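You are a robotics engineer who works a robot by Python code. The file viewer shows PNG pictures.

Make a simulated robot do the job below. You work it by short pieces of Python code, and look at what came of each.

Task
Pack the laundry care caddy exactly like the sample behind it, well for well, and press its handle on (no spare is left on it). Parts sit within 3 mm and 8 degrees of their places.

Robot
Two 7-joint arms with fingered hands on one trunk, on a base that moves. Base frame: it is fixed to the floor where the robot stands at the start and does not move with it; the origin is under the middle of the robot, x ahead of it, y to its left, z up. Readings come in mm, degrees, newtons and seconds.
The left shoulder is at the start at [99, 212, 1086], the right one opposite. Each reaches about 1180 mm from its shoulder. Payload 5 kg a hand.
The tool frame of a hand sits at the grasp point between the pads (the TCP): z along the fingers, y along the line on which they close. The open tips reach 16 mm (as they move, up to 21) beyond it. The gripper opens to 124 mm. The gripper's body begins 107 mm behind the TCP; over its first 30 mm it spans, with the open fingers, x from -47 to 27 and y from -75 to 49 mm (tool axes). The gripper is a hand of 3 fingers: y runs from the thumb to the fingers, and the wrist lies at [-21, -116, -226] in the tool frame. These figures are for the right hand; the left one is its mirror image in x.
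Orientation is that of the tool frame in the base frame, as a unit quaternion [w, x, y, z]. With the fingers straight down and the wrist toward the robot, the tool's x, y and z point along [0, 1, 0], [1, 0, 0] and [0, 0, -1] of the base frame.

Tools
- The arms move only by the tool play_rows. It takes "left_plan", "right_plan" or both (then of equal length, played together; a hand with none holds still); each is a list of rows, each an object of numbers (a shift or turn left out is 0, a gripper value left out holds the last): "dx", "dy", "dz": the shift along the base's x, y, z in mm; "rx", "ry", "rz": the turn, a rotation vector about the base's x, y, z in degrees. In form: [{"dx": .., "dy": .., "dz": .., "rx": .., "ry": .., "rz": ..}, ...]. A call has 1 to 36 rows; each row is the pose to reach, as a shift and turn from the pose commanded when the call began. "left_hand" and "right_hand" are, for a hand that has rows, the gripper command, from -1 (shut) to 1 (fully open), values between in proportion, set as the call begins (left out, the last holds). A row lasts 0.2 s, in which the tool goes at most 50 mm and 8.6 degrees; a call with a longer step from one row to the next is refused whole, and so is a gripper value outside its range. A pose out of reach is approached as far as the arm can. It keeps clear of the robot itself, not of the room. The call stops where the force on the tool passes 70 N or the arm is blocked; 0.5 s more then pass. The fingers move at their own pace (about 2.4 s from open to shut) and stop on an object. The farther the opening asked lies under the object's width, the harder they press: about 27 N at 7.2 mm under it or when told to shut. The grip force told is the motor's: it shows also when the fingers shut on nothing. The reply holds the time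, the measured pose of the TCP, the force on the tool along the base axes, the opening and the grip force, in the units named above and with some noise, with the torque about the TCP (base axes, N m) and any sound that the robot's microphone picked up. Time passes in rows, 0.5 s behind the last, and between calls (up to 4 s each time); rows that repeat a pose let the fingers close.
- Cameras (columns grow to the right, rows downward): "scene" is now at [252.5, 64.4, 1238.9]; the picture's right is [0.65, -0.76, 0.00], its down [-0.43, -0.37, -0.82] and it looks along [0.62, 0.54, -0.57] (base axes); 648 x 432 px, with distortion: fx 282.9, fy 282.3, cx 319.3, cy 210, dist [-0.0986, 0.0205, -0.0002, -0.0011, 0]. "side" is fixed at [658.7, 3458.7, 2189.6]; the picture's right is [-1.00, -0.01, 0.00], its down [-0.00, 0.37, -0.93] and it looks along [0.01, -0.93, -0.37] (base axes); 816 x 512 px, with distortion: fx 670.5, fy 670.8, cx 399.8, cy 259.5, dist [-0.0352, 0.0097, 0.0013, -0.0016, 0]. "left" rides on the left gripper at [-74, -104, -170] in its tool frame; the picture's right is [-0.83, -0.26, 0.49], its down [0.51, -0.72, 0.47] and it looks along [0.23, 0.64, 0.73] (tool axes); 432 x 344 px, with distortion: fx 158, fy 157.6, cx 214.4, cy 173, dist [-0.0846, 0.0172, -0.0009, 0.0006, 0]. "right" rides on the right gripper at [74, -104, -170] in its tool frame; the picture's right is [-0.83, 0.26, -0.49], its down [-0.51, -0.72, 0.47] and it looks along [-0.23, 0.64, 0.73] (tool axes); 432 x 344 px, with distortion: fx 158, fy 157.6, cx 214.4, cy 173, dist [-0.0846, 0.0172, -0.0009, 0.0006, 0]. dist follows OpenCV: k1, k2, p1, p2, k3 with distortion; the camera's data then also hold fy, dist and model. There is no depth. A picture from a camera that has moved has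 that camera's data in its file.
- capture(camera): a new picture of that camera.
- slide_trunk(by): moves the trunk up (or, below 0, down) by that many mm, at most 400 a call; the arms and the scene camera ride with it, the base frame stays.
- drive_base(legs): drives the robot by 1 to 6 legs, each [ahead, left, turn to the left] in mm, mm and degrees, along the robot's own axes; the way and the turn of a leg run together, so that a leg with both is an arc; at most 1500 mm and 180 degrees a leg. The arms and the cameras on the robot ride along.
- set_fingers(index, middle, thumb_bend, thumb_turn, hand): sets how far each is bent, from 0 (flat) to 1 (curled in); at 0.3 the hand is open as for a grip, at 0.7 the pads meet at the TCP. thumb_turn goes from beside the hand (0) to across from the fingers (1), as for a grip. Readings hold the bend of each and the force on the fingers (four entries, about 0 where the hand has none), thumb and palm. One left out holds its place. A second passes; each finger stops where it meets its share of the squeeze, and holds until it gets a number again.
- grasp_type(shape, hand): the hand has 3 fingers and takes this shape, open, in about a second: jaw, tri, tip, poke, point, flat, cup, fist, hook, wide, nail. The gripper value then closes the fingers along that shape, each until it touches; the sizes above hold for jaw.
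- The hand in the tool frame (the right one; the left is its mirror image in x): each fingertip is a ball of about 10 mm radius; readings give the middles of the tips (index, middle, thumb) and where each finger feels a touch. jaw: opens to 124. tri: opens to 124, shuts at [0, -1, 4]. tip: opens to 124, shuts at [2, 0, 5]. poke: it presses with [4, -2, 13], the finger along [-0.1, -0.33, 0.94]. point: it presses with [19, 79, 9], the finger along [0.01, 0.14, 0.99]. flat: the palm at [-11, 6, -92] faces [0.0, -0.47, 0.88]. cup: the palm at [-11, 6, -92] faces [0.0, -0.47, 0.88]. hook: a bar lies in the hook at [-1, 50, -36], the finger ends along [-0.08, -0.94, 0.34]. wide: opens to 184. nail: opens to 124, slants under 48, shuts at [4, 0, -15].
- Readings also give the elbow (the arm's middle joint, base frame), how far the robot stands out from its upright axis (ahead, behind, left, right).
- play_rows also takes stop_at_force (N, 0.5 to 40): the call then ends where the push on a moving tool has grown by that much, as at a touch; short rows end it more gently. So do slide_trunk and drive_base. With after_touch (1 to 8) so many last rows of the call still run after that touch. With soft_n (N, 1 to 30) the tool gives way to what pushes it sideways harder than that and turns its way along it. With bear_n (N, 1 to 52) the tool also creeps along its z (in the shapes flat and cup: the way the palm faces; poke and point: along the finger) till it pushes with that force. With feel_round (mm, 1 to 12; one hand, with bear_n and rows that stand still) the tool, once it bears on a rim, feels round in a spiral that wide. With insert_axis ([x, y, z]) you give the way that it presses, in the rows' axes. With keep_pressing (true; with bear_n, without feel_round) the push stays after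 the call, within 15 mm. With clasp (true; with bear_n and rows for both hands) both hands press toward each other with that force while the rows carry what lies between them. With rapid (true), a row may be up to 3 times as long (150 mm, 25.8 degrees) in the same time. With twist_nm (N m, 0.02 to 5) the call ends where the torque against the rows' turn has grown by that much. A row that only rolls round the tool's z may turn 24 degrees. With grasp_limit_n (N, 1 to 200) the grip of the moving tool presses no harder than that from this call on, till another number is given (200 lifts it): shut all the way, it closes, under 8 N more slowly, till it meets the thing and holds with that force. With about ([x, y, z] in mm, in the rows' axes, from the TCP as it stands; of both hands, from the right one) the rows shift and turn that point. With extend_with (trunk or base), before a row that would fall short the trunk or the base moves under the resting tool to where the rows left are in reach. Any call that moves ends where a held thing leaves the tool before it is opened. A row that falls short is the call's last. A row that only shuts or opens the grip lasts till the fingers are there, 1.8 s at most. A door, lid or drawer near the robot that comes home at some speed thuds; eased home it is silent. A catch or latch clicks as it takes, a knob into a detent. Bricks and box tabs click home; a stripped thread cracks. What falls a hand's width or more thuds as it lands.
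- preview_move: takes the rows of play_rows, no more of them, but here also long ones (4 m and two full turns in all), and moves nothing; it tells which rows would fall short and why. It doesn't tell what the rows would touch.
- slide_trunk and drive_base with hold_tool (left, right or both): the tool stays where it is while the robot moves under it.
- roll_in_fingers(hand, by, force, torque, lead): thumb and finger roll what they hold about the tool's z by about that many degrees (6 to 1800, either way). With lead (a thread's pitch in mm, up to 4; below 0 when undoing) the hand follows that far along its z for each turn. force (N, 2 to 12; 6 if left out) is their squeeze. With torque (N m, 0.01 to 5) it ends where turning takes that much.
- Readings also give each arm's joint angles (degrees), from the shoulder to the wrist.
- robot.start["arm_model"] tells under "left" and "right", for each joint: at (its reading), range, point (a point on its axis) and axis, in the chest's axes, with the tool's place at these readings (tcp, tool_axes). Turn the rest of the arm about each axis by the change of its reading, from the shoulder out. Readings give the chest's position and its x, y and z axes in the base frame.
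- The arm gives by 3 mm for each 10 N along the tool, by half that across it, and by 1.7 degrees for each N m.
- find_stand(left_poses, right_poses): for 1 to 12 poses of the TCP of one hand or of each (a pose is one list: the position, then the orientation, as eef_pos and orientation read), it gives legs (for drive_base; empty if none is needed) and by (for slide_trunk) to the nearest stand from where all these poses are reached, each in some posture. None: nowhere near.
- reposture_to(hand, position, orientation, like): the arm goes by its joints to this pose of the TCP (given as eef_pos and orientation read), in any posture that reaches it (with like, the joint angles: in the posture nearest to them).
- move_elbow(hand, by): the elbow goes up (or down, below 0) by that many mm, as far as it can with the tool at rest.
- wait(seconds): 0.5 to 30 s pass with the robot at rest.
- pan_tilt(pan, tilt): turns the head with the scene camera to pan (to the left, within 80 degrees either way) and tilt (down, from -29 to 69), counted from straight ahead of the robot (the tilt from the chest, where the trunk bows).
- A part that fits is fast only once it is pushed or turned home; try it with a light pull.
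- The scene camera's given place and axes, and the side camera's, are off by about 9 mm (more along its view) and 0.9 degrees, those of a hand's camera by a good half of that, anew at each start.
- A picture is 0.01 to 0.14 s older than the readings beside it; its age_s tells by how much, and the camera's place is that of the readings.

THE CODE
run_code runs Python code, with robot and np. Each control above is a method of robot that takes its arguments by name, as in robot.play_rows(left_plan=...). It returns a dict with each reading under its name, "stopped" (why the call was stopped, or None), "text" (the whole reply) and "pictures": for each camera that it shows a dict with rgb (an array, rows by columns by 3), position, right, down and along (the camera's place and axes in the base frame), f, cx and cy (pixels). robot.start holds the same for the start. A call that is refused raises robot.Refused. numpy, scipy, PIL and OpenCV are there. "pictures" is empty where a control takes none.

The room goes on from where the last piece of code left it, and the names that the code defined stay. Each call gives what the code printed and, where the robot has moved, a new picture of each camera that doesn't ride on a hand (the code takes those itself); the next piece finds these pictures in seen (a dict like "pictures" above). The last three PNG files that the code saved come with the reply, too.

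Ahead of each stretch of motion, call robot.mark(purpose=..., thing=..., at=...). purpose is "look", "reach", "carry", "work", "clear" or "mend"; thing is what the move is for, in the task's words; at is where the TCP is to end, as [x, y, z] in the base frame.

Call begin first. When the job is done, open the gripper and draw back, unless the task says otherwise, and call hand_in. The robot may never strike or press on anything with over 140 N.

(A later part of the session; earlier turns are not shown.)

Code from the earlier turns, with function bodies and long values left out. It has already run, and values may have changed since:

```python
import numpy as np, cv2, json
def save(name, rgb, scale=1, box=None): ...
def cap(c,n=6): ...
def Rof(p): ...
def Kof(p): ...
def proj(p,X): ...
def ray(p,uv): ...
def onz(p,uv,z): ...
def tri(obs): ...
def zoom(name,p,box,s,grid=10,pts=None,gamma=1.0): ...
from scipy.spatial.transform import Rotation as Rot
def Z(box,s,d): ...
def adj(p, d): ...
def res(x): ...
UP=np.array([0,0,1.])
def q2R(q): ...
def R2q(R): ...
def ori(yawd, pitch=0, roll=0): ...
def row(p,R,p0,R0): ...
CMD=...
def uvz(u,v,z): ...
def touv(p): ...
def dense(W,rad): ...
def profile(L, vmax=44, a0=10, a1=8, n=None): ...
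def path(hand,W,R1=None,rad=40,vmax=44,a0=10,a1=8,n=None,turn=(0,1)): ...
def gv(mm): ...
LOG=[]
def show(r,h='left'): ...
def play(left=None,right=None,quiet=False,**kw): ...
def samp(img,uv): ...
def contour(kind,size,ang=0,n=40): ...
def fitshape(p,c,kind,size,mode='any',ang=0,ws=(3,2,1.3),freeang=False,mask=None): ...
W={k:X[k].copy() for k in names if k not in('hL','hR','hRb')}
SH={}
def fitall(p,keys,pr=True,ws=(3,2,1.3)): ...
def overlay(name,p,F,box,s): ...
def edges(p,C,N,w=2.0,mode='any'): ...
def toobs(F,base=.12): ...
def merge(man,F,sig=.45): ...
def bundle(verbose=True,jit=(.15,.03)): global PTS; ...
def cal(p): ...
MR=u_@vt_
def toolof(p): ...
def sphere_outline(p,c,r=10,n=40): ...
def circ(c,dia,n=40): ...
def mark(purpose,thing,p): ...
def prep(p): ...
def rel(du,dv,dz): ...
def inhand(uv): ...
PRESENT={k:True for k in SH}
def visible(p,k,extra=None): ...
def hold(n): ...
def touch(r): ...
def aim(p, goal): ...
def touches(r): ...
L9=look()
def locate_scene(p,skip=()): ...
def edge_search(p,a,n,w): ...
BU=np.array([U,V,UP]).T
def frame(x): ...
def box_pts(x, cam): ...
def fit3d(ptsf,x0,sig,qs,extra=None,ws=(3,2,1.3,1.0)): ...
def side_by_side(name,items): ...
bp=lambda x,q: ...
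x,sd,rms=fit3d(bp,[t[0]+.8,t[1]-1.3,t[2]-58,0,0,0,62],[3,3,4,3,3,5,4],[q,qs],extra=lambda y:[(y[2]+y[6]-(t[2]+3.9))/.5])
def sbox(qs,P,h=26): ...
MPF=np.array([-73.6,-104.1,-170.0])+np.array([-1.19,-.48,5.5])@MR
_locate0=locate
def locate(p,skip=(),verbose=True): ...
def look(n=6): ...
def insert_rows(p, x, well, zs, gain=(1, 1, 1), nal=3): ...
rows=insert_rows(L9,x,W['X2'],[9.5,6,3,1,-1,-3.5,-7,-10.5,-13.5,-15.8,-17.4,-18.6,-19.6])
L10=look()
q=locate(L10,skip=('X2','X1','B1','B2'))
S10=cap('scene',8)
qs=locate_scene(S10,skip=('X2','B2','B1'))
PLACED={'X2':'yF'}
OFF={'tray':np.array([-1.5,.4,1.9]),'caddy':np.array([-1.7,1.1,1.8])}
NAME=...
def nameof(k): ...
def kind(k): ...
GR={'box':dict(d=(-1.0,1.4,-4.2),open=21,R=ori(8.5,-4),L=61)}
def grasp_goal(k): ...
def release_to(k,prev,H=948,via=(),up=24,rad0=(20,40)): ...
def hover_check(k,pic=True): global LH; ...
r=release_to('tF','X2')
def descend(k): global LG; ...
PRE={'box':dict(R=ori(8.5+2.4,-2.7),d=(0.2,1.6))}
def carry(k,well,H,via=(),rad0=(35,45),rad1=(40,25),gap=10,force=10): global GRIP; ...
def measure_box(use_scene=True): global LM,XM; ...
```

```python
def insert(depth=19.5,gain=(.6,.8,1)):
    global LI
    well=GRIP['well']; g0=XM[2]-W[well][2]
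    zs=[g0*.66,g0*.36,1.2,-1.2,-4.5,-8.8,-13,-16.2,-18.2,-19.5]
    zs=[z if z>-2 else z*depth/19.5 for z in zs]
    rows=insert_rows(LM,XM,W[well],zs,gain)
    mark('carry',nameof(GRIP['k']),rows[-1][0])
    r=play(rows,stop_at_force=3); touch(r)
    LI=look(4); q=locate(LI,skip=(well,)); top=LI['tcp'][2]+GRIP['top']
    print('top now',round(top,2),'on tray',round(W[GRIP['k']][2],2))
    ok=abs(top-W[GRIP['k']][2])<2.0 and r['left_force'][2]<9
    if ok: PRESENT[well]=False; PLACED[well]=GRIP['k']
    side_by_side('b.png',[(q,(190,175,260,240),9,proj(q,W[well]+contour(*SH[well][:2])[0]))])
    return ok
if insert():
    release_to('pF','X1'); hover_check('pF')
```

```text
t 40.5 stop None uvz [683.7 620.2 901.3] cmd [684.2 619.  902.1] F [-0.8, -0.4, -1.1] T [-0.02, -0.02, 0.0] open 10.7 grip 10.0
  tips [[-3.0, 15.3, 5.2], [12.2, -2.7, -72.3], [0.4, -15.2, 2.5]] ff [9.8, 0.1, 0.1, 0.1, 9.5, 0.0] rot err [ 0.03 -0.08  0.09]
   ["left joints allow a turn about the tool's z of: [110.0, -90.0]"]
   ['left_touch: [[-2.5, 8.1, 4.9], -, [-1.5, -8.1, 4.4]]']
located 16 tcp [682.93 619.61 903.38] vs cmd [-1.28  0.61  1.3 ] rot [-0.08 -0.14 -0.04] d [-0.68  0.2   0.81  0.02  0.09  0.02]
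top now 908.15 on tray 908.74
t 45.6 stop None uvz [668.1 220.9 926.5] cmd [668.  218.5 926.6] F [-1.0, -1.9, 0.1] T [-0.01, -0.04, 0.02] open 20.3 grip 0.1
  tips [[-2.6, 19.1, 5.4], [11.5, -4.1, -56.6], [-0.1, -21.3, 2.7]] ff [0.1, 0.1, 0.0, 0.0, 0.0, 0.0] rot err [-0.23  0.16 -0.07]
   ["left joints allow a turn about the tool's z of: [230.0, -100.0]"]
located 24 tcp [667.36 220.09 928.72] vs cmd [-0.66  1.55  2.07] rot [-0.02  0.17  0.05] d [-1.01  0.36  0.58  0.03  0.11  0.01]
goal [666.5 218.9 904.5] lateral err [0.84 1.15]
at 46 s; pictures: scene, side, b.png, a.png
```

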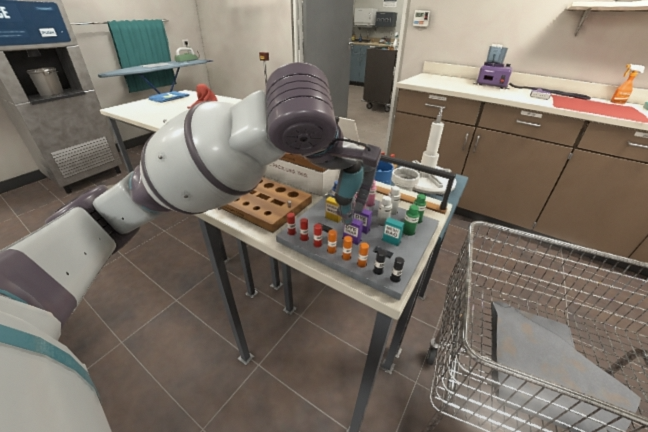

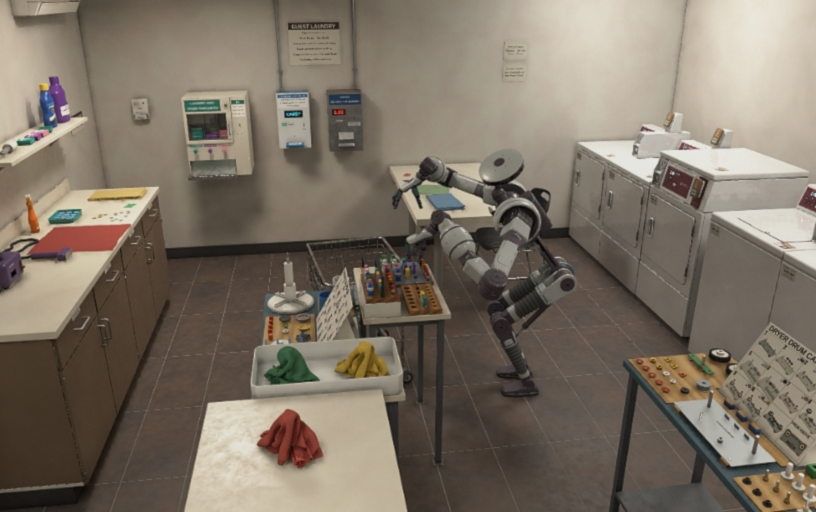

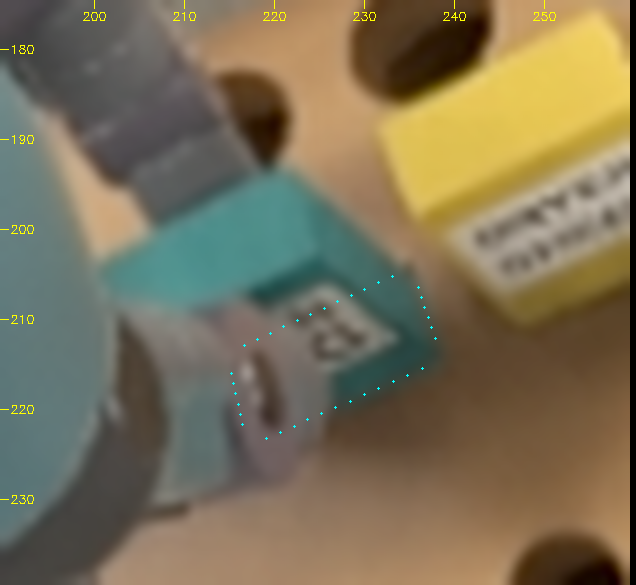

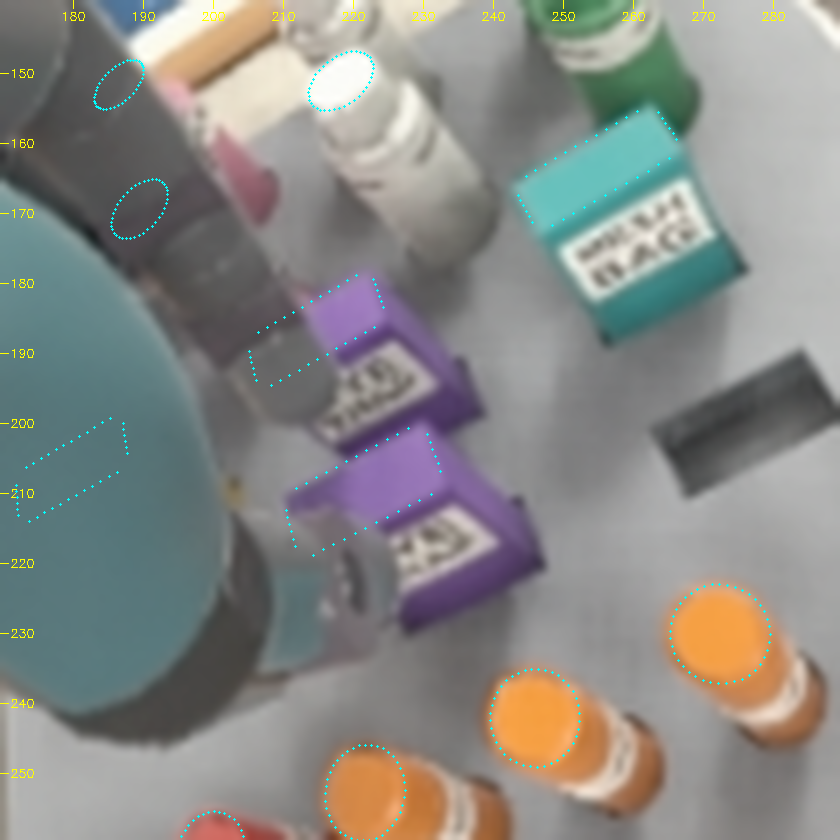

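```python
OFF={'tray':np.array([-1.6,.5,1.55]),'caddy':np.array([-1.5,.7,1.6])}; ROFF=np.array([-.05,-.17,-.05])
def aim(p,goal,reg='tray',b=.3):
    meas=touv(p['tcp']-CMD['left'][0]); return uvz(*(np.array(goal)-((1-b)*OFF[reg]+b*meas)))
def insert_rows(p,x,well,zs,gain=(1,1,1),nal=3,b=.35):
    B=uvz(*x[:3]); rv=BU@np.radians(-np.array(x[3:6])*np.array(gain)); p0,R0=CMD['left']; lever=p['tcp']-B; rows=[]
    meas=touv(p['tcp']-p0); dsh=uvz(*((1-b)*(meas-OFF['caddy'])))
    rm=(Rot.from_matrix(p['Rt'])*R0.inv()).as_rotvec(); drot=(1-b)*(rm-BU@np.radians(ROFF))
    for i,z in enumerate(zs):
        f=min(1,(i+1)/nal); f=np.sin(f*np.pi/2); dR=Rot.from_rotvec(rv*f)
        Bn=B+(well-B)*f; Bn[2]=well[2]+z
        rows.append((p0+(Bn+dR.apply(lever))-p['tcp']+dsh*f,Rot.from_rotvec((rv+drot)*f)*R0))
    return rows
_show0=show
def show(r,h='left'):
    print('t',r['t'],'stop',r['stopped'],'F',r[h+'_force'],'open',r[h+'_opening'],'grip',r[h+'_gripper_force'],'ff',r[h+'_finger forces'],'elbow',r[h+'_elbow'])
    ex=[l for l in r['text'].split('\n') if not any(l.startswith(k) for k in ('t:','left_','right_','trunk travel','robot x','stands out','chest','head pan','left joints allow'))]
    if ex: print('  ',ex)
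def touch(r):
    t=touches(r)
    if t: print('   touch',[x.tolist() for x in t],'tips',r['left_fingertips'][0],r['left_fingertips'][2])
print(LOG[-1]['left_elbow'],LOG[-1]['left_joint angles'])
if descend('pF'):
    carry('pF','X3',968,rad0=(32,45),rad1=(60,30)); measure_box(True)
```

```text
[268.8, 635.9, 930.5] [75.1, 63.3, -21.5, 135.6, 51.9, -98.5, 55.2]
t 47.1 stop None F [0.1, 0.2, -0.2] open 20.3 grip 0.1 ff [0.0, 0.0, 0.0, 0.0, 0.0, 0.0] elbow [255.9, 633.7, 925.3]
located 22 tcp [666.55 218.81 905.28] vs cmd [-1.28  0.69  2.44] rot [-0.05  0.14  0.01] d [-0.59  0.53  0.78 -0.01  0.09 -0.05]
grasp err [ 0.04 -0.12  0.74]
t 51.8 stop None F [0.0, 0.0, 1.2] open 9.2 grip 9.6 ff [9.1, 0.1, 0.0, 0.0, 9.1, 0.1] elbow [114.6, 649.1, 890.8]
   touch [[-1.7, 6.4, 4.2], [-0.8, -9.3, 4.4]] tips [-2.5, 13.7, 6.0] [-0.6, -16.9, 4.3]
located 18 tcp [682.68 525.44 934.03] vs cmd [-1.25  1.37  1.28] rot [-0.02 -0.27 -0.08] d [-1.32  0.17 -0.65  0.    0.02 -0.  ]
foot - well [-0.21  0.84 11.56] tilt [-0.03 -2.41  1.68] L 60.5 sd [0.33 0.25 0.65 0.41 0.46 0.58 0.71] rms 0.82
at 52 s; pictures: scene, side, a.png
```

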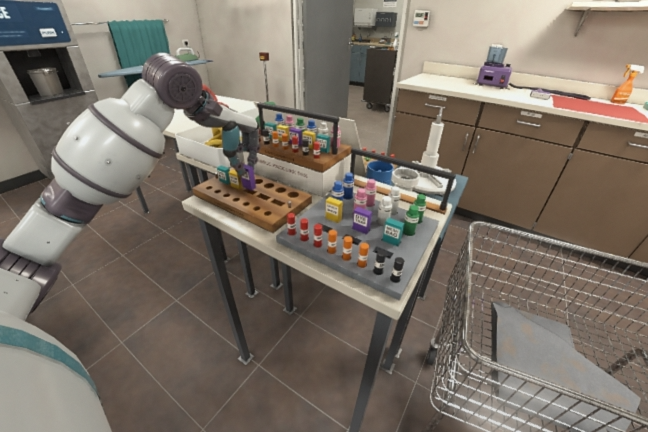

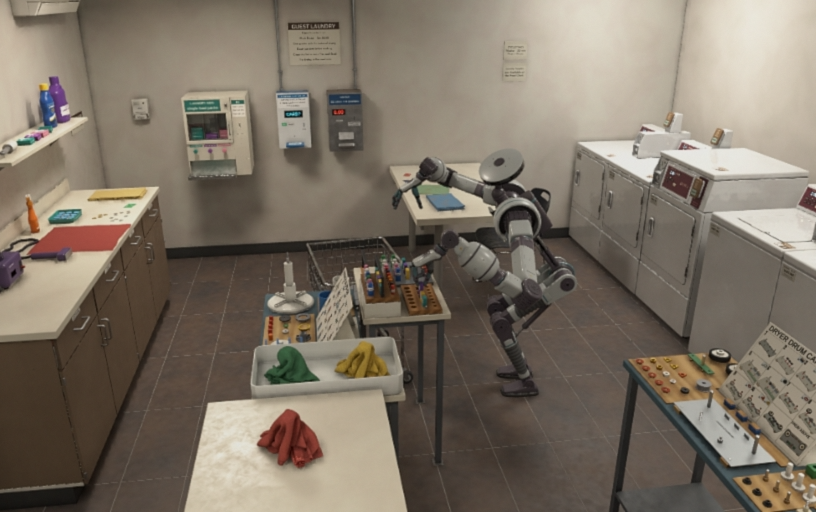

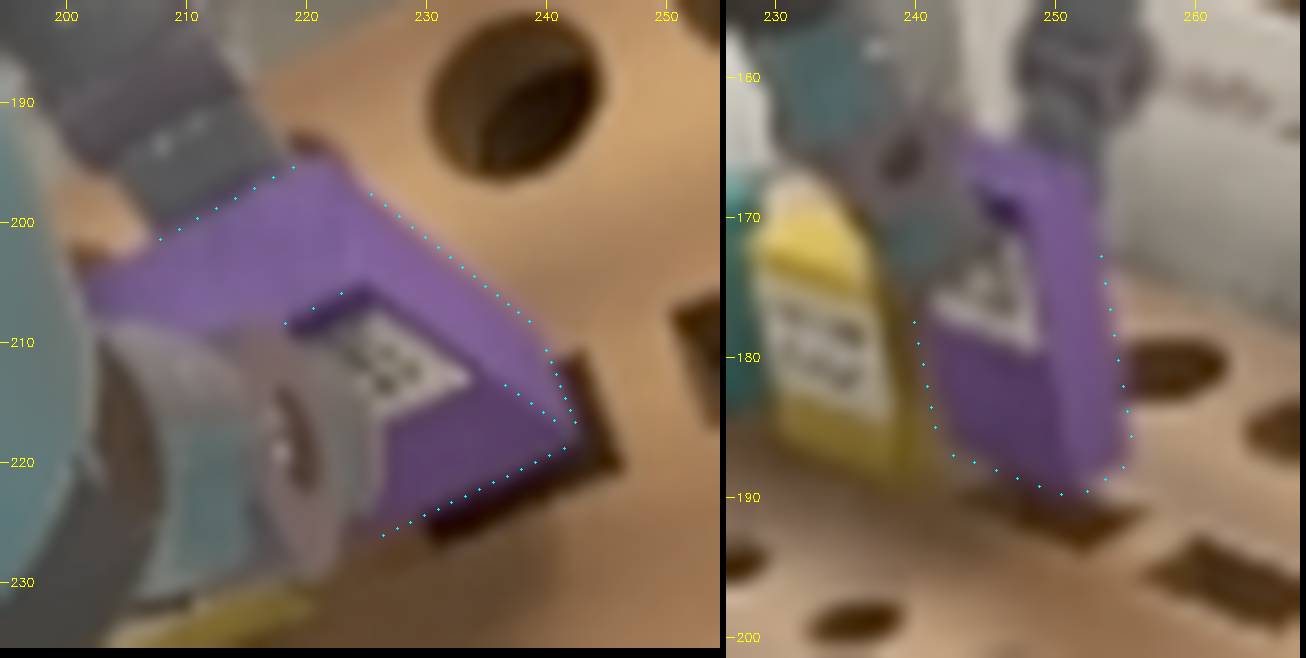

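```python
def floor_depth(q,k,dia=28.4):
    c=W[k]; d=q['position']-c; d[2]=0; d/=np.linalg.norm(d)
    def pts(x,q):
        Q,N=contour('c',[dia],0,120); m=(N@d)<-.85
        return c+Q[m]-x[0]*UP, np.cross(UP,N[m])
    return fit3d(pts,[18.],[5],[q],ws=(2,1.3,1))[0][0]
for p in (L9,L10,LM):
    print([round(floor_depth(p['q'],k),1) for k in ('B3','B4','B5','B6') if visible(p['q'],k)])
q=LM['q']; t=touv(LM['tcp'])
for L in (60,61):
    x,sd,rms=fit3d(lambda x,q: box_pts(np.r_[x[:2],t[2]+GRIP['top']-L,x[3:6],L],q['cam']),[t[0]-.2,t[1]-1.6,0,0,0,0,0],[3,3,4,3,3,5,.3],[q])
    print(L,np.round(x[:2]-touv(W['X3'])[:2],2),np.round(x[3:6],2),rms)
zoom('a.png',q,(222,150,300,225),13,gamma=.55,pts=proj(q,np.concatenate([circ(W[k]-18*UP,28.4) for k in ('B4','B5','B6')]+[W[k]-18*UP+contour('r',[17.6,35.6])[0] for k in ('X4','X5')])))
```

```text
[np.float64(18.3), np.float64(18.3), np.float64(18.7), np.float64(18.2)]
[np.float64(18.1), np.float64(18.6), np.float64(18.6), np.float64(19.1)]
[np.float64(18.6), np.float64(17.9), np.float64(18.4)]
60 [0.13 1.04] [-0.22 -1.89  1.53] 0.41331276959557894
61 [ 0.73 -3.82] [-7.19 -2.32 -3.68] 1.1044543354718614
at 52 s; pictures: a.png
```

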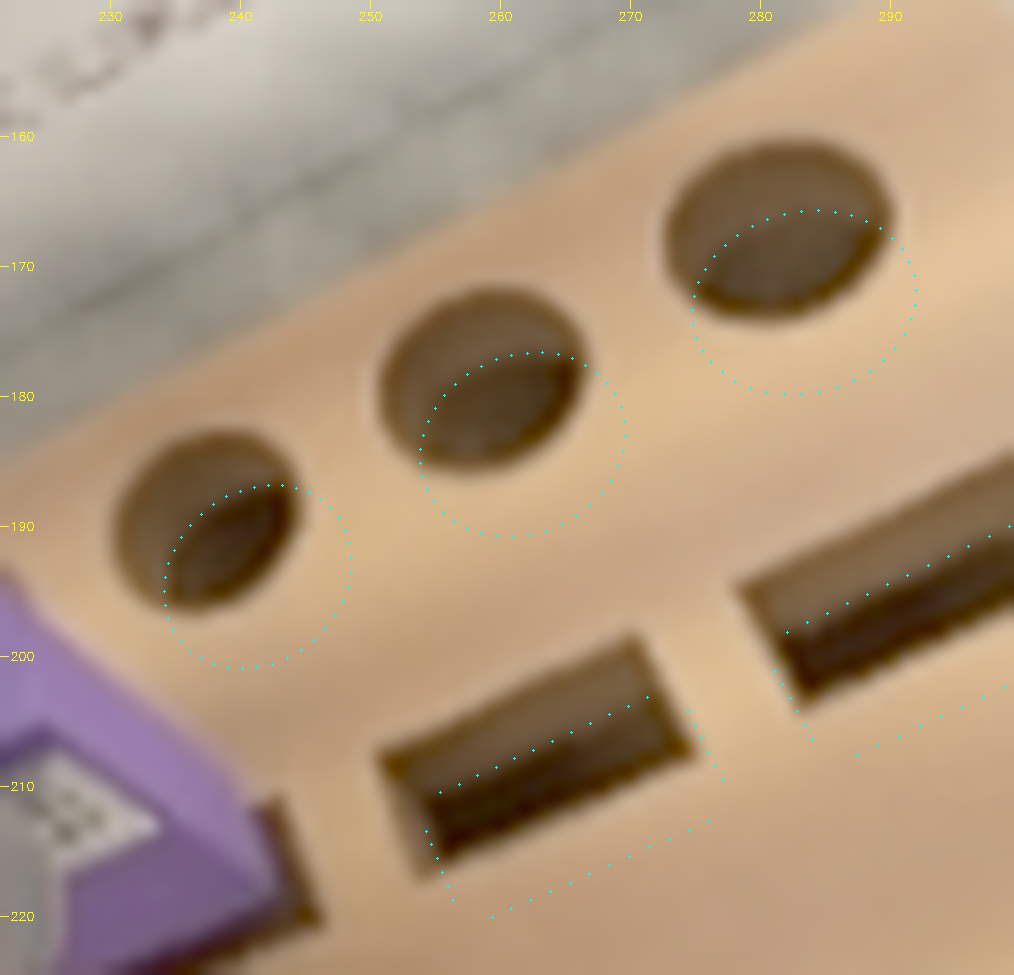

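```python
GR['box']['L']=60.3
def multi_fit(ptsf,x0,sig,qs,starts):
    best=None
    for d in starts:
        x,sd,rms=fit3d(ptsf,np.array(x0)+np.r_[d,np.zeros(len(x0)-len(d))],sig,qs,ws=(2,1.5,1.2,1.0))
        sc=0
        for q in qs:
            P,T=ptsf(x,q); a=proj(q,P); t=proj(q,P+T*.2)-a; t/=np.linalg.norm(t,axis=1,keepdims=True); n=np.c_[t[:,1],-t[:,0]]
            e,m=edge_search(q,a,n,1.0); sc+=np.sum((np.abs(((a-e)*n).sum(1))<.35)*np.clip(m/20,0,1))
        sc=sc/sum(len(ptsf(x,q)[0]) for q in qs)
        if best is None or sc-.02*rms>best[0]: best=(sc-.02*rms,x,sd,rms)
    return best
def measure_box(fresh=True):
    global LM,XM,SM
    well=GRIP['well']
    if fresh: LM=look(8); locate(LM,skip=(well,)); SM=cap('scene',8); locate_scene(SM,skip=(well,))
    q=LM['q']; s=SM['q']; t=touv(LM['tcp']); L=GR['box']['L']; zf=t[2]+GRIP['top']-L
    f=lambda x,q: box_pts(np.r_[x[:2],zf,x[2:5],L],q['cam'])
    sc,x,sd,rms=multi_fit(f,[t[0]-.5,t[1]-1.2,0,-1,0],[3,3,2,3,4],[q],[(0,0),(1.3,0),(-1.3,0),(0,1.3),(0,-1.3)])
    XM=np.r_[x[:2],zf,x[2:5],L]
    print('foot - well',np.round(XM[:3]-touv(W[well]),2),'tilt',np.round(XM[3:6],2),'score',round(sc,2),'rms',round(rms,2))
    side_by_side('a.png',[(q,(195,182,255,236),12,proj(q,bp(XM,q)[0])),(s,sbox(s,uvz(*XM[:3])+15*UP),14,proj(s,bp(XM,s)[0]))])
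SM=cap('scene',8); locate_scene(SM,skip=('X3',))
measure_box(False)
if np.abs(XM[:2]-touv(W['X3'])[:2]-[.2,1.1]).max()<.5 and insert(19.0):
    release_to('yB','X3'); hover_check('yB')
```

```text
foot - well [ 0.28  1.12 10.38] tilt [-0.15 -2.    1.42] score 0.96 rms 0.42
t 54.2 stop None F [0.1, 1.7, 2.3] open 9.2 grip 9.3 ff [9.4, 0.0, 0.0, 0.0, 9.1, 0.0] elbow [107.6, 643.3, 879.3]
   touch [[-1.2, 7.2, 4.9], [-1.6, -9.0, 4.7]] tips [-4.3, 13.7, 4.4] [-0.6, -16.9, 4.3]
located 16 tcp [684.06 523.44 904.97] vs cmd [-1.37  0.16  1.83] rot [-0.1  -0.35  0.09] d [-0.89  1.08  1.14 -0.01  0.05 -0.03]
top now 908.43 on tray 908.74
t 58.0 stop None F [-0.8, -0.2, -0.3] open 22.1 grip 0.0 ff [0.0, 0.1, 0.0, 0.0, 0.0, 0.0] elbow [228.4, 647.0, 936.4]
located 27 tcp [709.17 289.5  928.43] vs cmd [-1.18  1.29  1.44] rot [-0.17 -0.13 -0.07] d [-0.7  -0.21  0.45  0.06  0.11 -0.  ]
goal [708.7 288.7 904.5] lateral err [0.42 0.79]
at 58 s; pictures: scene, side, b.png, a.png
```

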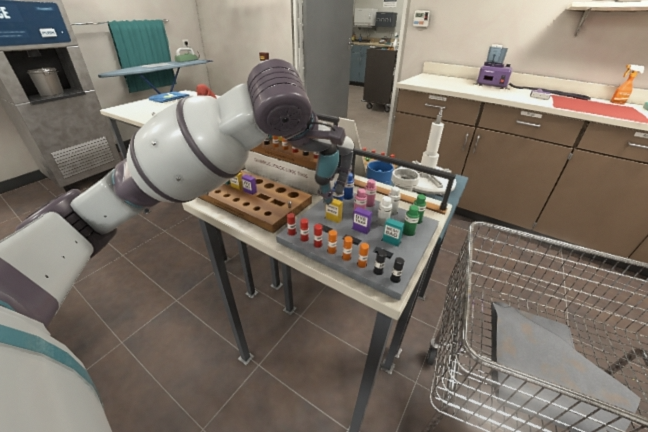

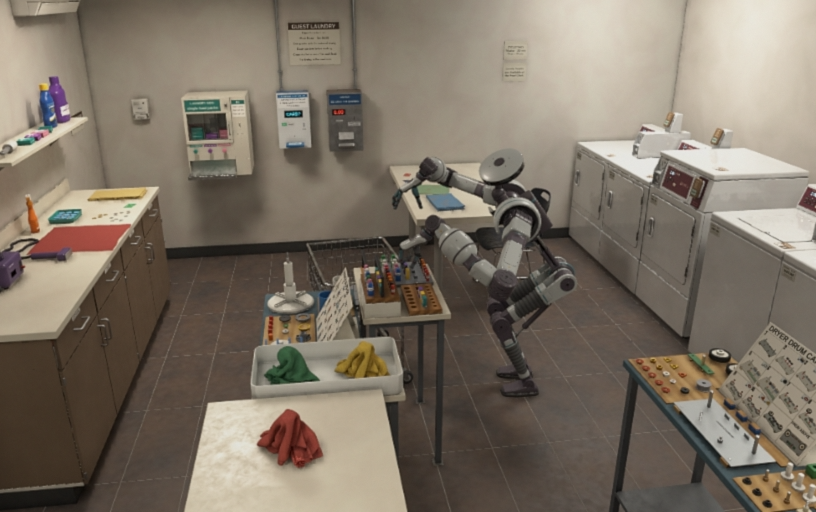

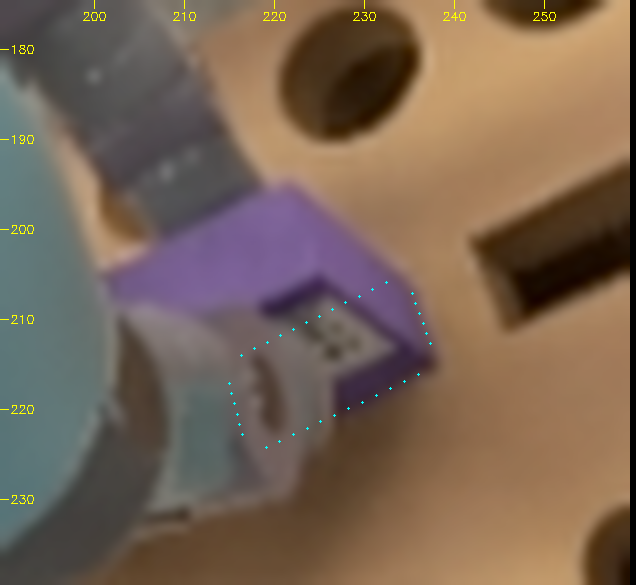

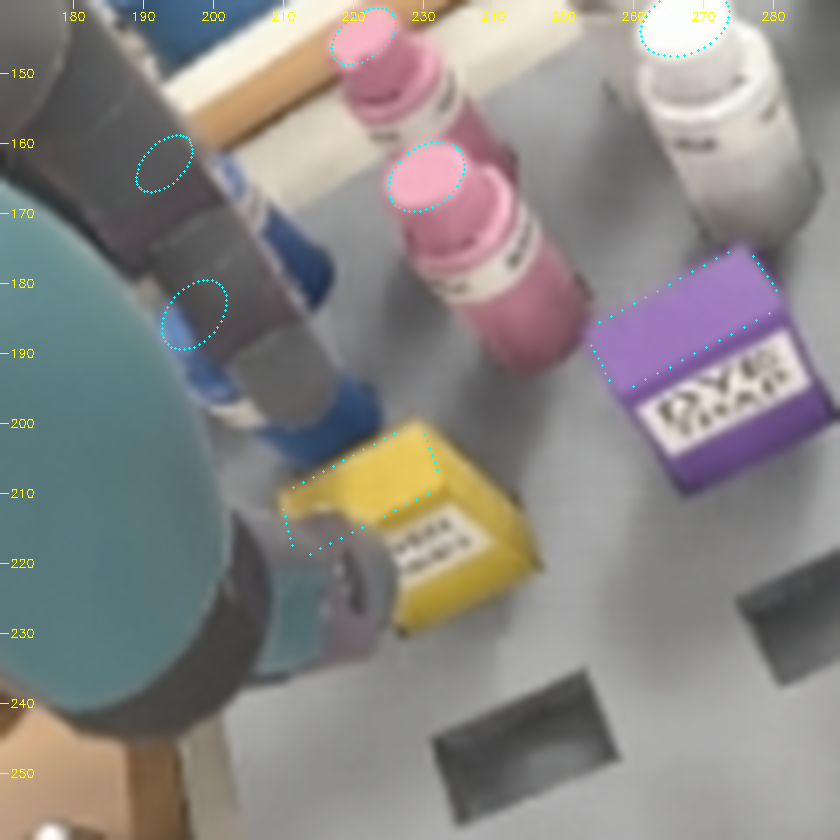

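```python
PRE['box']=dict(R=ori(8.5+1.6,-2.2),d=(.9,1.2))
if descend('yB'):
    carry('yB','X4',960,rad0=(28,45),rad1=(60,26)); measure_box()
```

```text
t 59.7 stop None F [0.6, -0.8, 0.0] open 22.1 grip 0.1 ff [0.1, 0.1, 0.0, 0.0, 0.0, 0.0] elbow [218.1, 648.6, 929.8]
located 26 tcp [709.63 288.48 905.23] vs cmd [-0.59  0.51  2.21] rot [-0.18 -0.14 -0.09] d [-0.72 -0.89 -0.59  0.03  0.02  0.  ]
grasp err [ 0.89 -0.23  0.69]
t 63.3 stop None F [-1.0, -0.1, -0.2] open 15.2 grip 10.1 ff [8.3, 0.0, 0.1, 0.0, 8.2, 0.0] elbow [130.6, 644.8, 885.3]
   touch [[-2.2, 8.7, 3.7], [-0.5, -7.3, 3.0]] tips [-2.3, 15.0, 5.5] [0.1, -16.6, 3.5]
located 18 tcp [683.01 477.38 933.94] vs cmd [-1.57  0.83  1.92] rot [-0.02 -0.22 -0.15] d [-0.76  1.33  1.19  0.03  0.03 -0.01]
foot - well [-0.29  0.9  10.32] tilt [-0.34  1.65 -1.88] score 0.99 rms 0.41
at 63 s; pictures: scene, side, a.png
```

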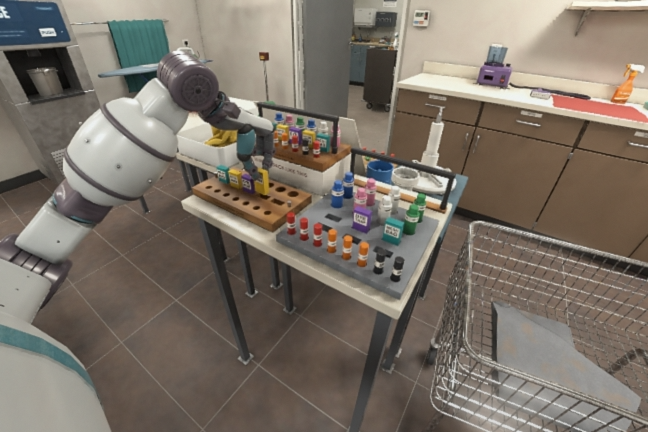

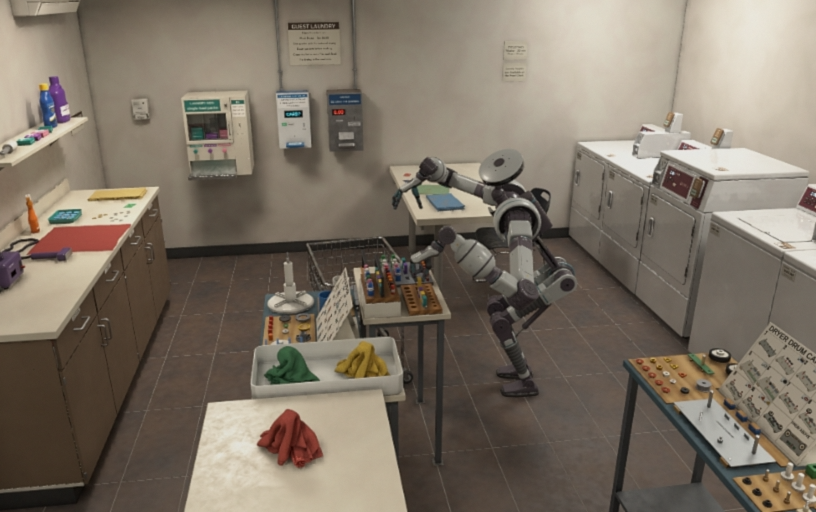

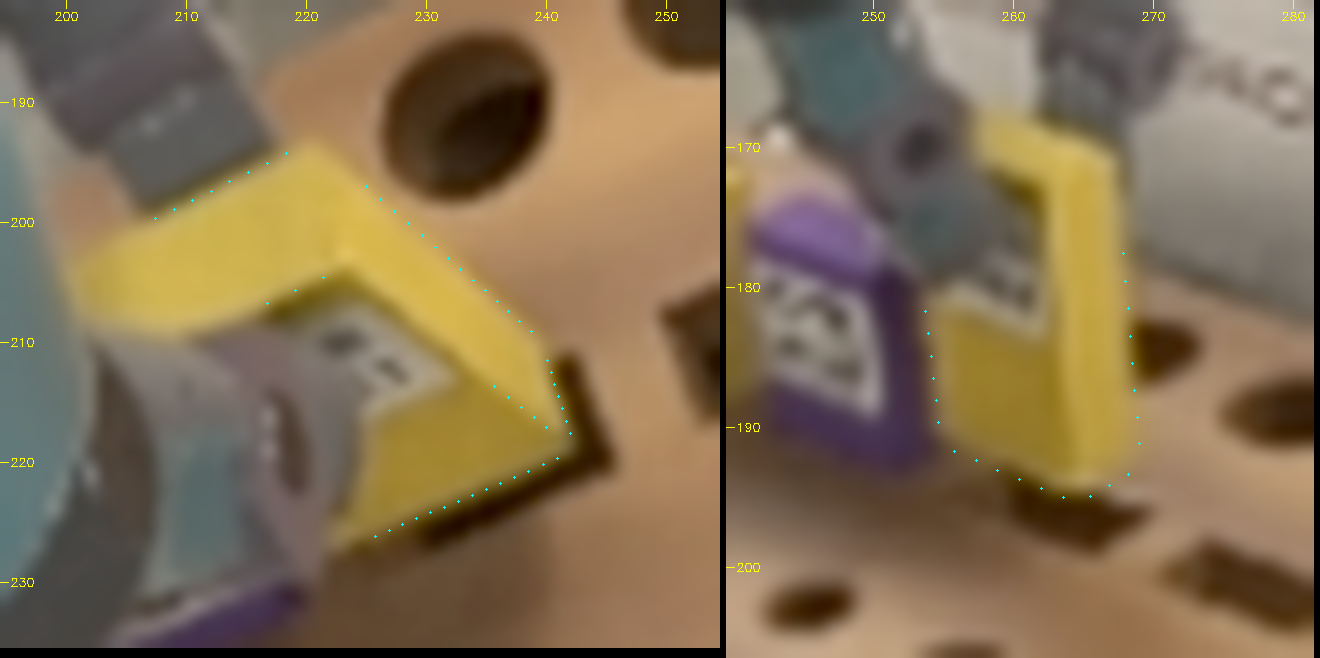

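```python
if insert(19.0):
    release_to('tB','X4'); hover_check('tB')
```

```text
t 65.6 stop None F [0.2, 0.0, -0.4] open 15.2 grip 10.3 ff [8.5, 0.0, 0.0, 0.1, 8.4, 0.0] elbow [123.5, 635.7, 863.5]
   touch [[-2.6, 9.0, 3.9], [-0.7, -6.8, 3.1]] tips [-2.3, 15.0, 5.5] [0.1, -16.6, 3.5]
located 16 tcp [682.59 475.64 904.81] vs cmd [-0.91  0.08  1.89] rot [-0.08 -0.08  0.11] d [ 0.17 -0.34  1.03  0.01  0.06 -0.19]
top now 908.33 on tray 908.74
t 69.5 stop None F [0.1, 0.5, -0.1] open 23.9 grip 0.1 ff [0.0, 0.0, 0.0, 0.0, 0.0, 0.1] elbow [350.0, 575.8, 909.3]
located 19 tcp [709.8  148.54 928.86] vs cmd [-0.39  0.48  1.88] rot [-0.12 -0.16 -0.09] d [-1.49 -1.02  1.66  0.18  0.02 -0.  ]
goal [708.6 148.6 904.5] lateral err [ 1.21 -0.02]
at 70 s; pictures: scene, side, b.png, a.png
```

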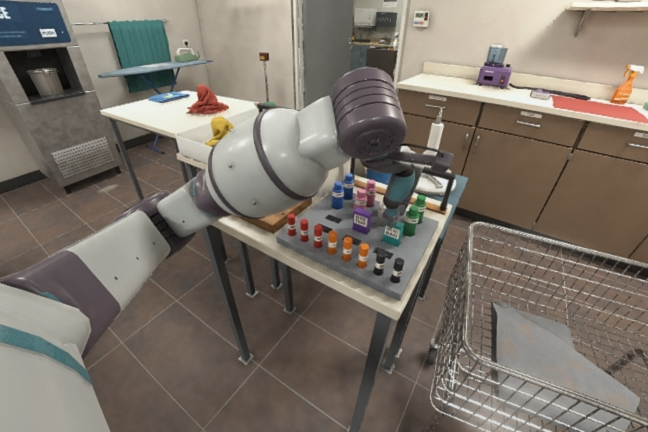

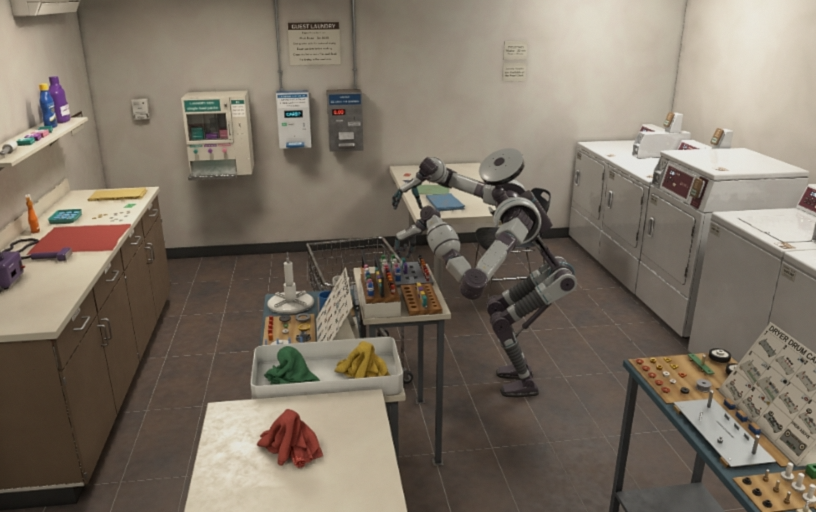

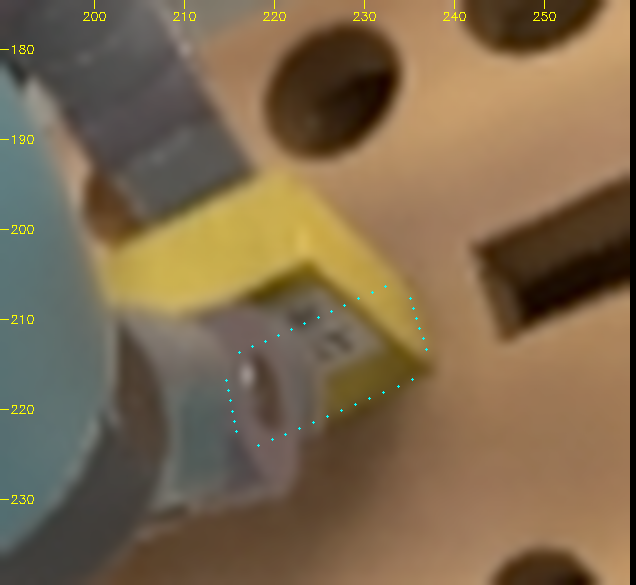

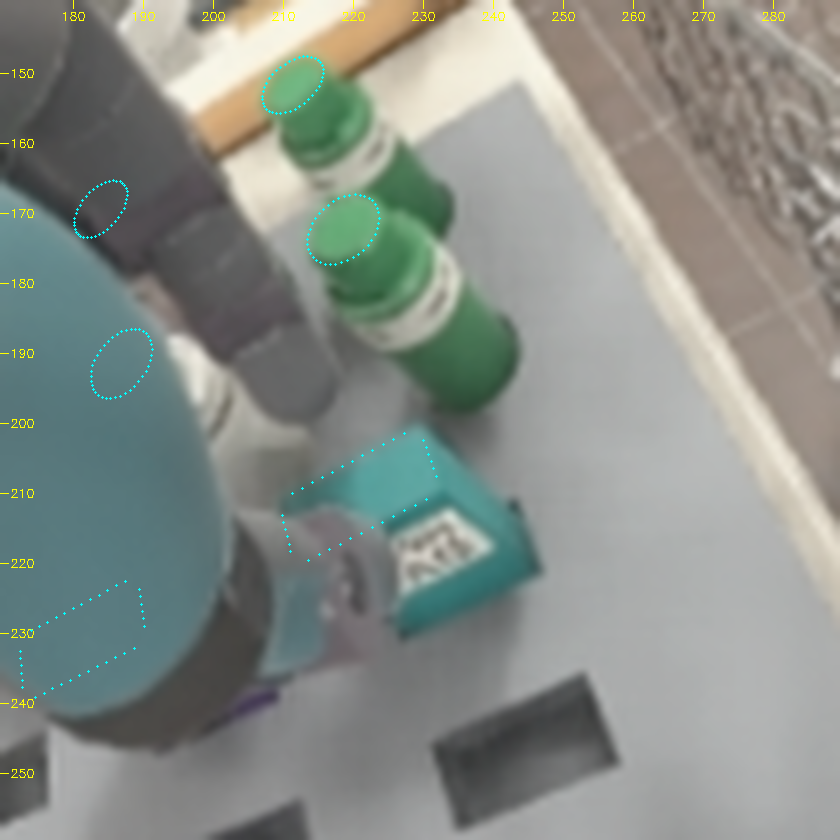

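```python
OFF['tray']=np.array([-.8,.5,2.1]); OFF['caddy']=np.array([-1.3,.5,1.8])
if descend('tB'):
    carry('tB','X5',984,via=[(690,290)],rad0=(40,40),rad1=(75,42)); measure_box()
```

```text
t 71.0 stop None F [0.1, 0.3, -0.2] open 23.9 grip 0.0 ff [0.0, 0.0, 0.0, 0.1, 0.0, 0.1] elbow [340.2, 577.5, 899.3]
located 18 tcp [707.59 147.76 903.73] vs cmd [-1.67 -0.31  1.22] rot [-0.08 -0.15 -0.11] d [-1.34  0.08 -0.07  0.12  0.02 -0.02]
grasp err [-1.   -0.8  -0.81]
t 75.6 stop None F [0.0, 0.0, -1.2] open 14.9 grip 10.2 ff [7.4, 0.0, 0.1, 0.0, 7.5, 0.0] elbow [72.4, 683.9, 1172.4]
   touch [[-2.9, 7.6, 5.6], [-0.4, -8.6, 2.9]] tips [-3.2, 15.1, 4.6] [0.2, -16.0, 3.1]
located 19 tcp [684.1  429.58 931.05] vs cmd [-0.25 -0.15  0.76] rot [ 0.01 -0.4  -0.22] d [-0.14  0.51  1.43  0.1   0.11  0.01]
foot - well [1.   0.1  8.96] tilt [ 0.47 -0.23 -1.65] score 0.89 rms 0.67
at 76 s; pictures: scene, side, a.png
```

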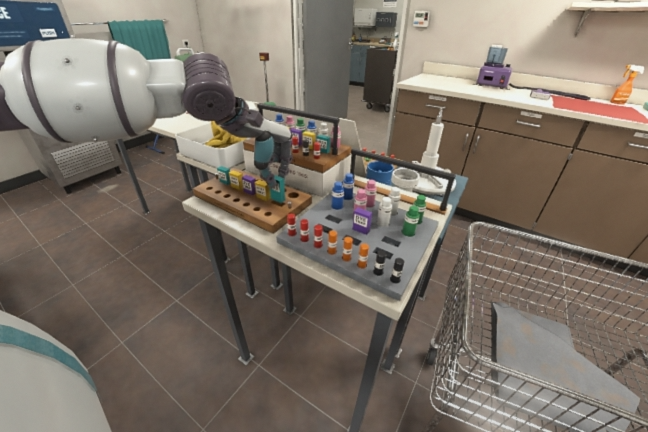

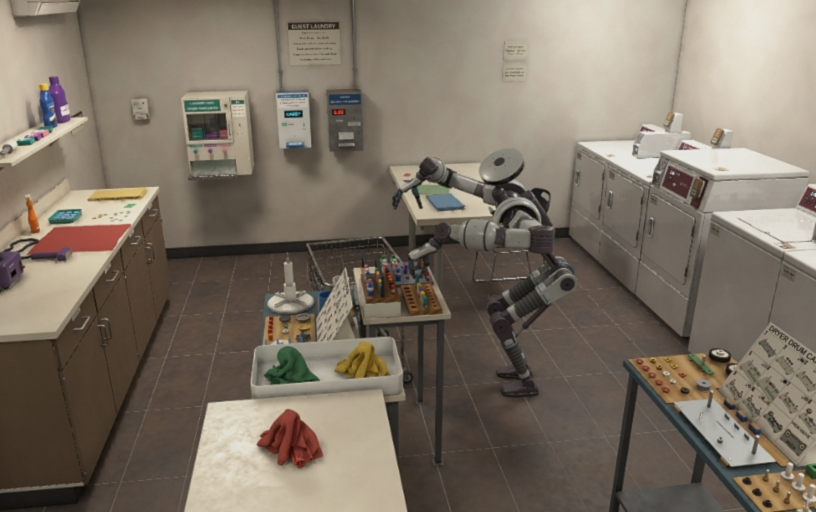

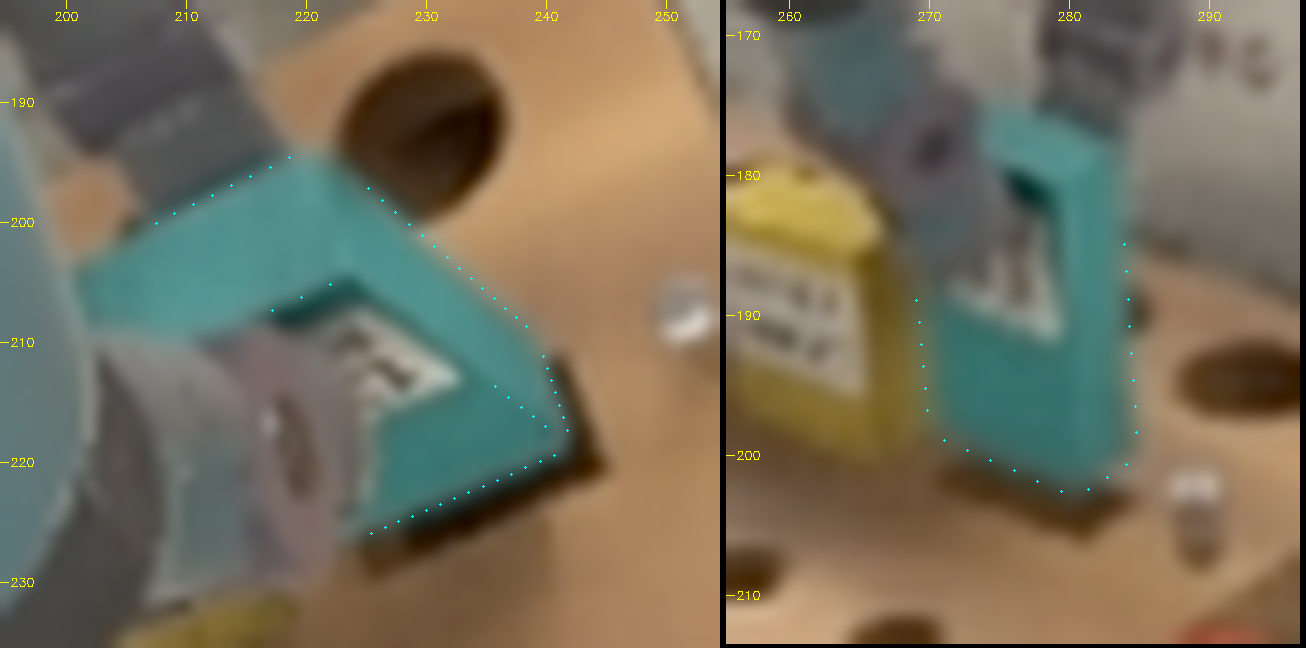

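```python
measure_box()
ok=insert(18.8)
```

```text
located 19 tcp [684.1  429.59 931.04] vs cmd [-0.26 -0.14  0.75] rot [ 0.01 -0.4  -0.22] d [-0.16  0.53  1.43  0.1   0.11  0.01]
foot - well [0.99 0.08 8.95] tilt [ 0.42 -0.23 -1.71] score 0.89 rms 0.68
t 77.9 stop None F [-0.4, 0.8, 1.3] open 14.1 grip 9.9 ff [7.7, 0.1, 0.0, 0.0, 7.8, 0.1] elbow [76.7, 687.5, 1166.4]
   touch [[-2.0, 8.1, 5.2], [-0.8, -7.7, 3.6]] tips [-3.2, 15.1, 4.6] [-0.9, -16.6, 3.4]
located 14 tcp [682.73 430.25 903.95] vs cmd [-1.48  0.75  2.1 ] rot [ 0.06 -0.12 -0.09] d [-0.71  0.05  0.15  0.18  0.03 -0.08]
top now 908.95 on tray 908.74
at 78 s; pictures: scene, side, a.png, b.png
```

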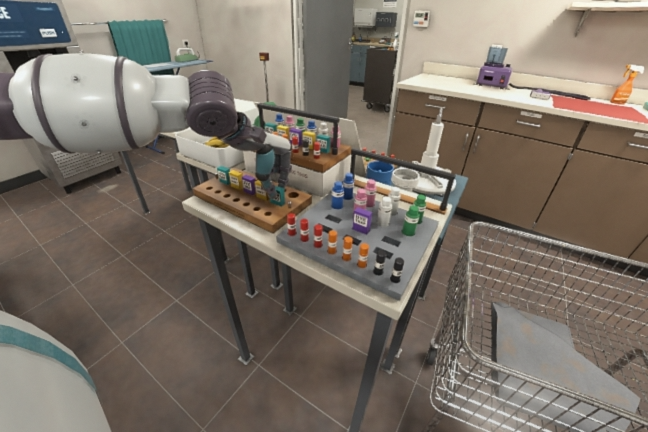

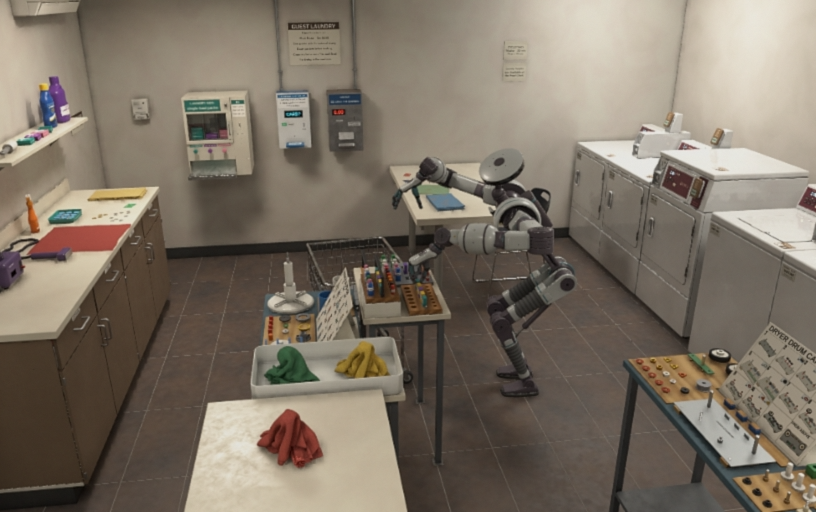

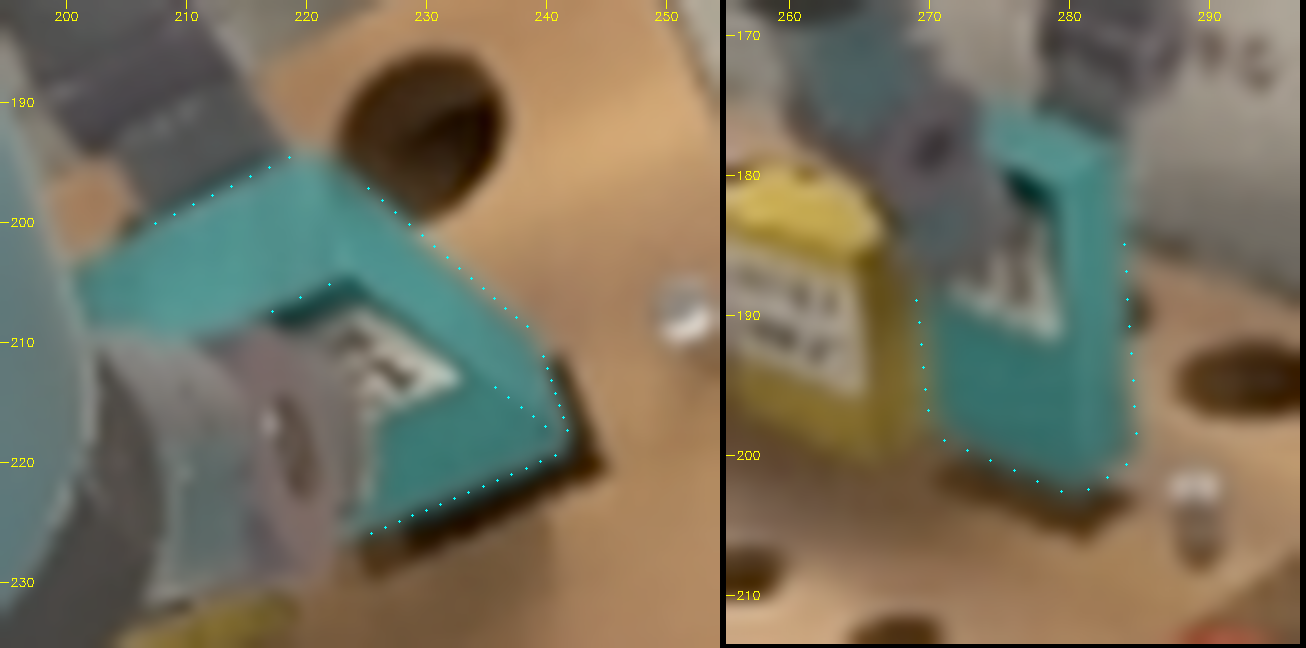

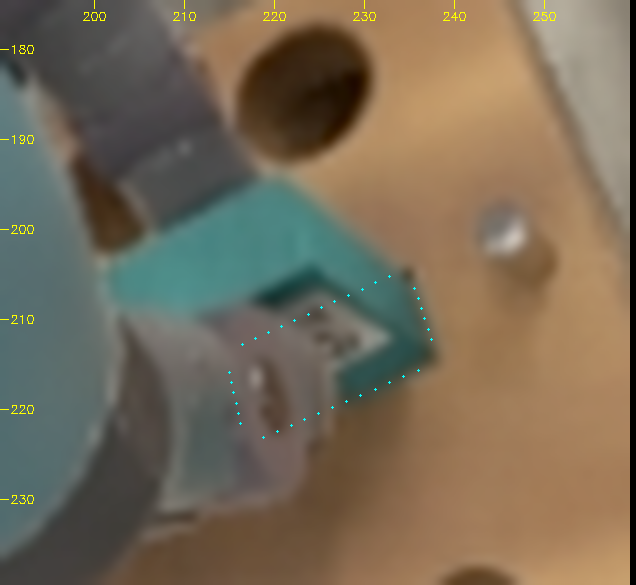

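```python
OFF={'tray':np.array([-1.4,.45,1.85]),'caddy':np.array([-1.4,.5,1.85])}
GR['bottle']=dict(d=(-.5,1.4,-2.4),open=25,R=ori(8.5,-4),L=75.7)
PRE['bottle']=dict(R=ori(8.5,-4),d=(-.5,1.4))
print(ok,PLACED,{k:np.round(touv(W[k]),1).tolist() for k in W if kind(k)=='bottle' and k in SH})
def release_to(k,prev,H=948,via=(),up=24,rad0=(20,40),op=None,r1=60):
    g=GR[kind(k)]; goal=grasp_goal(k); tgt=uvz(*(goal+[0,0,up]-OFF['tray'])); p0=CMD['left'][0]; H=H-1.8
    pts=[np.r_[p0[:2],H]]+[uvz(u,v,H) for u,v in via]+[np.r_[tgt[:2],H],tgt]
    rad=[(H-p0[2]-14,rad0[1])]+[60]*len(via)+[(r1,H-tgt[2])]
    rows=hold(1)+path('left',pts,g['R'],rad=rad,a0=8,a1=7,turn=(.12,.9))
    mark('reach',nameof(k),uvz(*(goal-OFF['tray'])))
    r=play(rows,left_hand=gv(op or g['open'])); return r
release_to('bluF','X5',H=960); hover_check('bluF')
```

```text
True {'X2': 'yF', 'X1': 'tF', 'X3': 'pF', 'X4': 'yB', 'X5': 'tB'} {'bluB': [811.7, 306.9, 924.2], 'bluF': [759.7, 307.0, 924.2], 'greB': [811.6, 127.0, 924.2], 'greF': [759.8, 127.0, 924.2], 'pinB': [811.4, 246.9, 924.2], 'pinF': [759.5, 247.0, 924.2], 'whiB': [811.5, 187.1, 924.2], 'whiF': [759.4, 187.0, 924.2]}
t 81.4 stop None F [-0.8, -0.3, -0.3] open 26.2 grip 0.0 ff [0.1, 0.0, 0.0, 0.0, 0.1, 0.1] elbow [239.5, 656.8, 992.4]
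located 13 tcp [758.78 307.31 945.11] vs cmd [-1.82 -0.59  1.17] rot [-0.2   0.15  0.11] d [ 0.58  0.02  0.55  0.13  0.09 -0.05]
goal [759.2 308.4 921.8] lateral err [-0.42 -1.04]
at 81 s; pictures: scene, side, a.png
```

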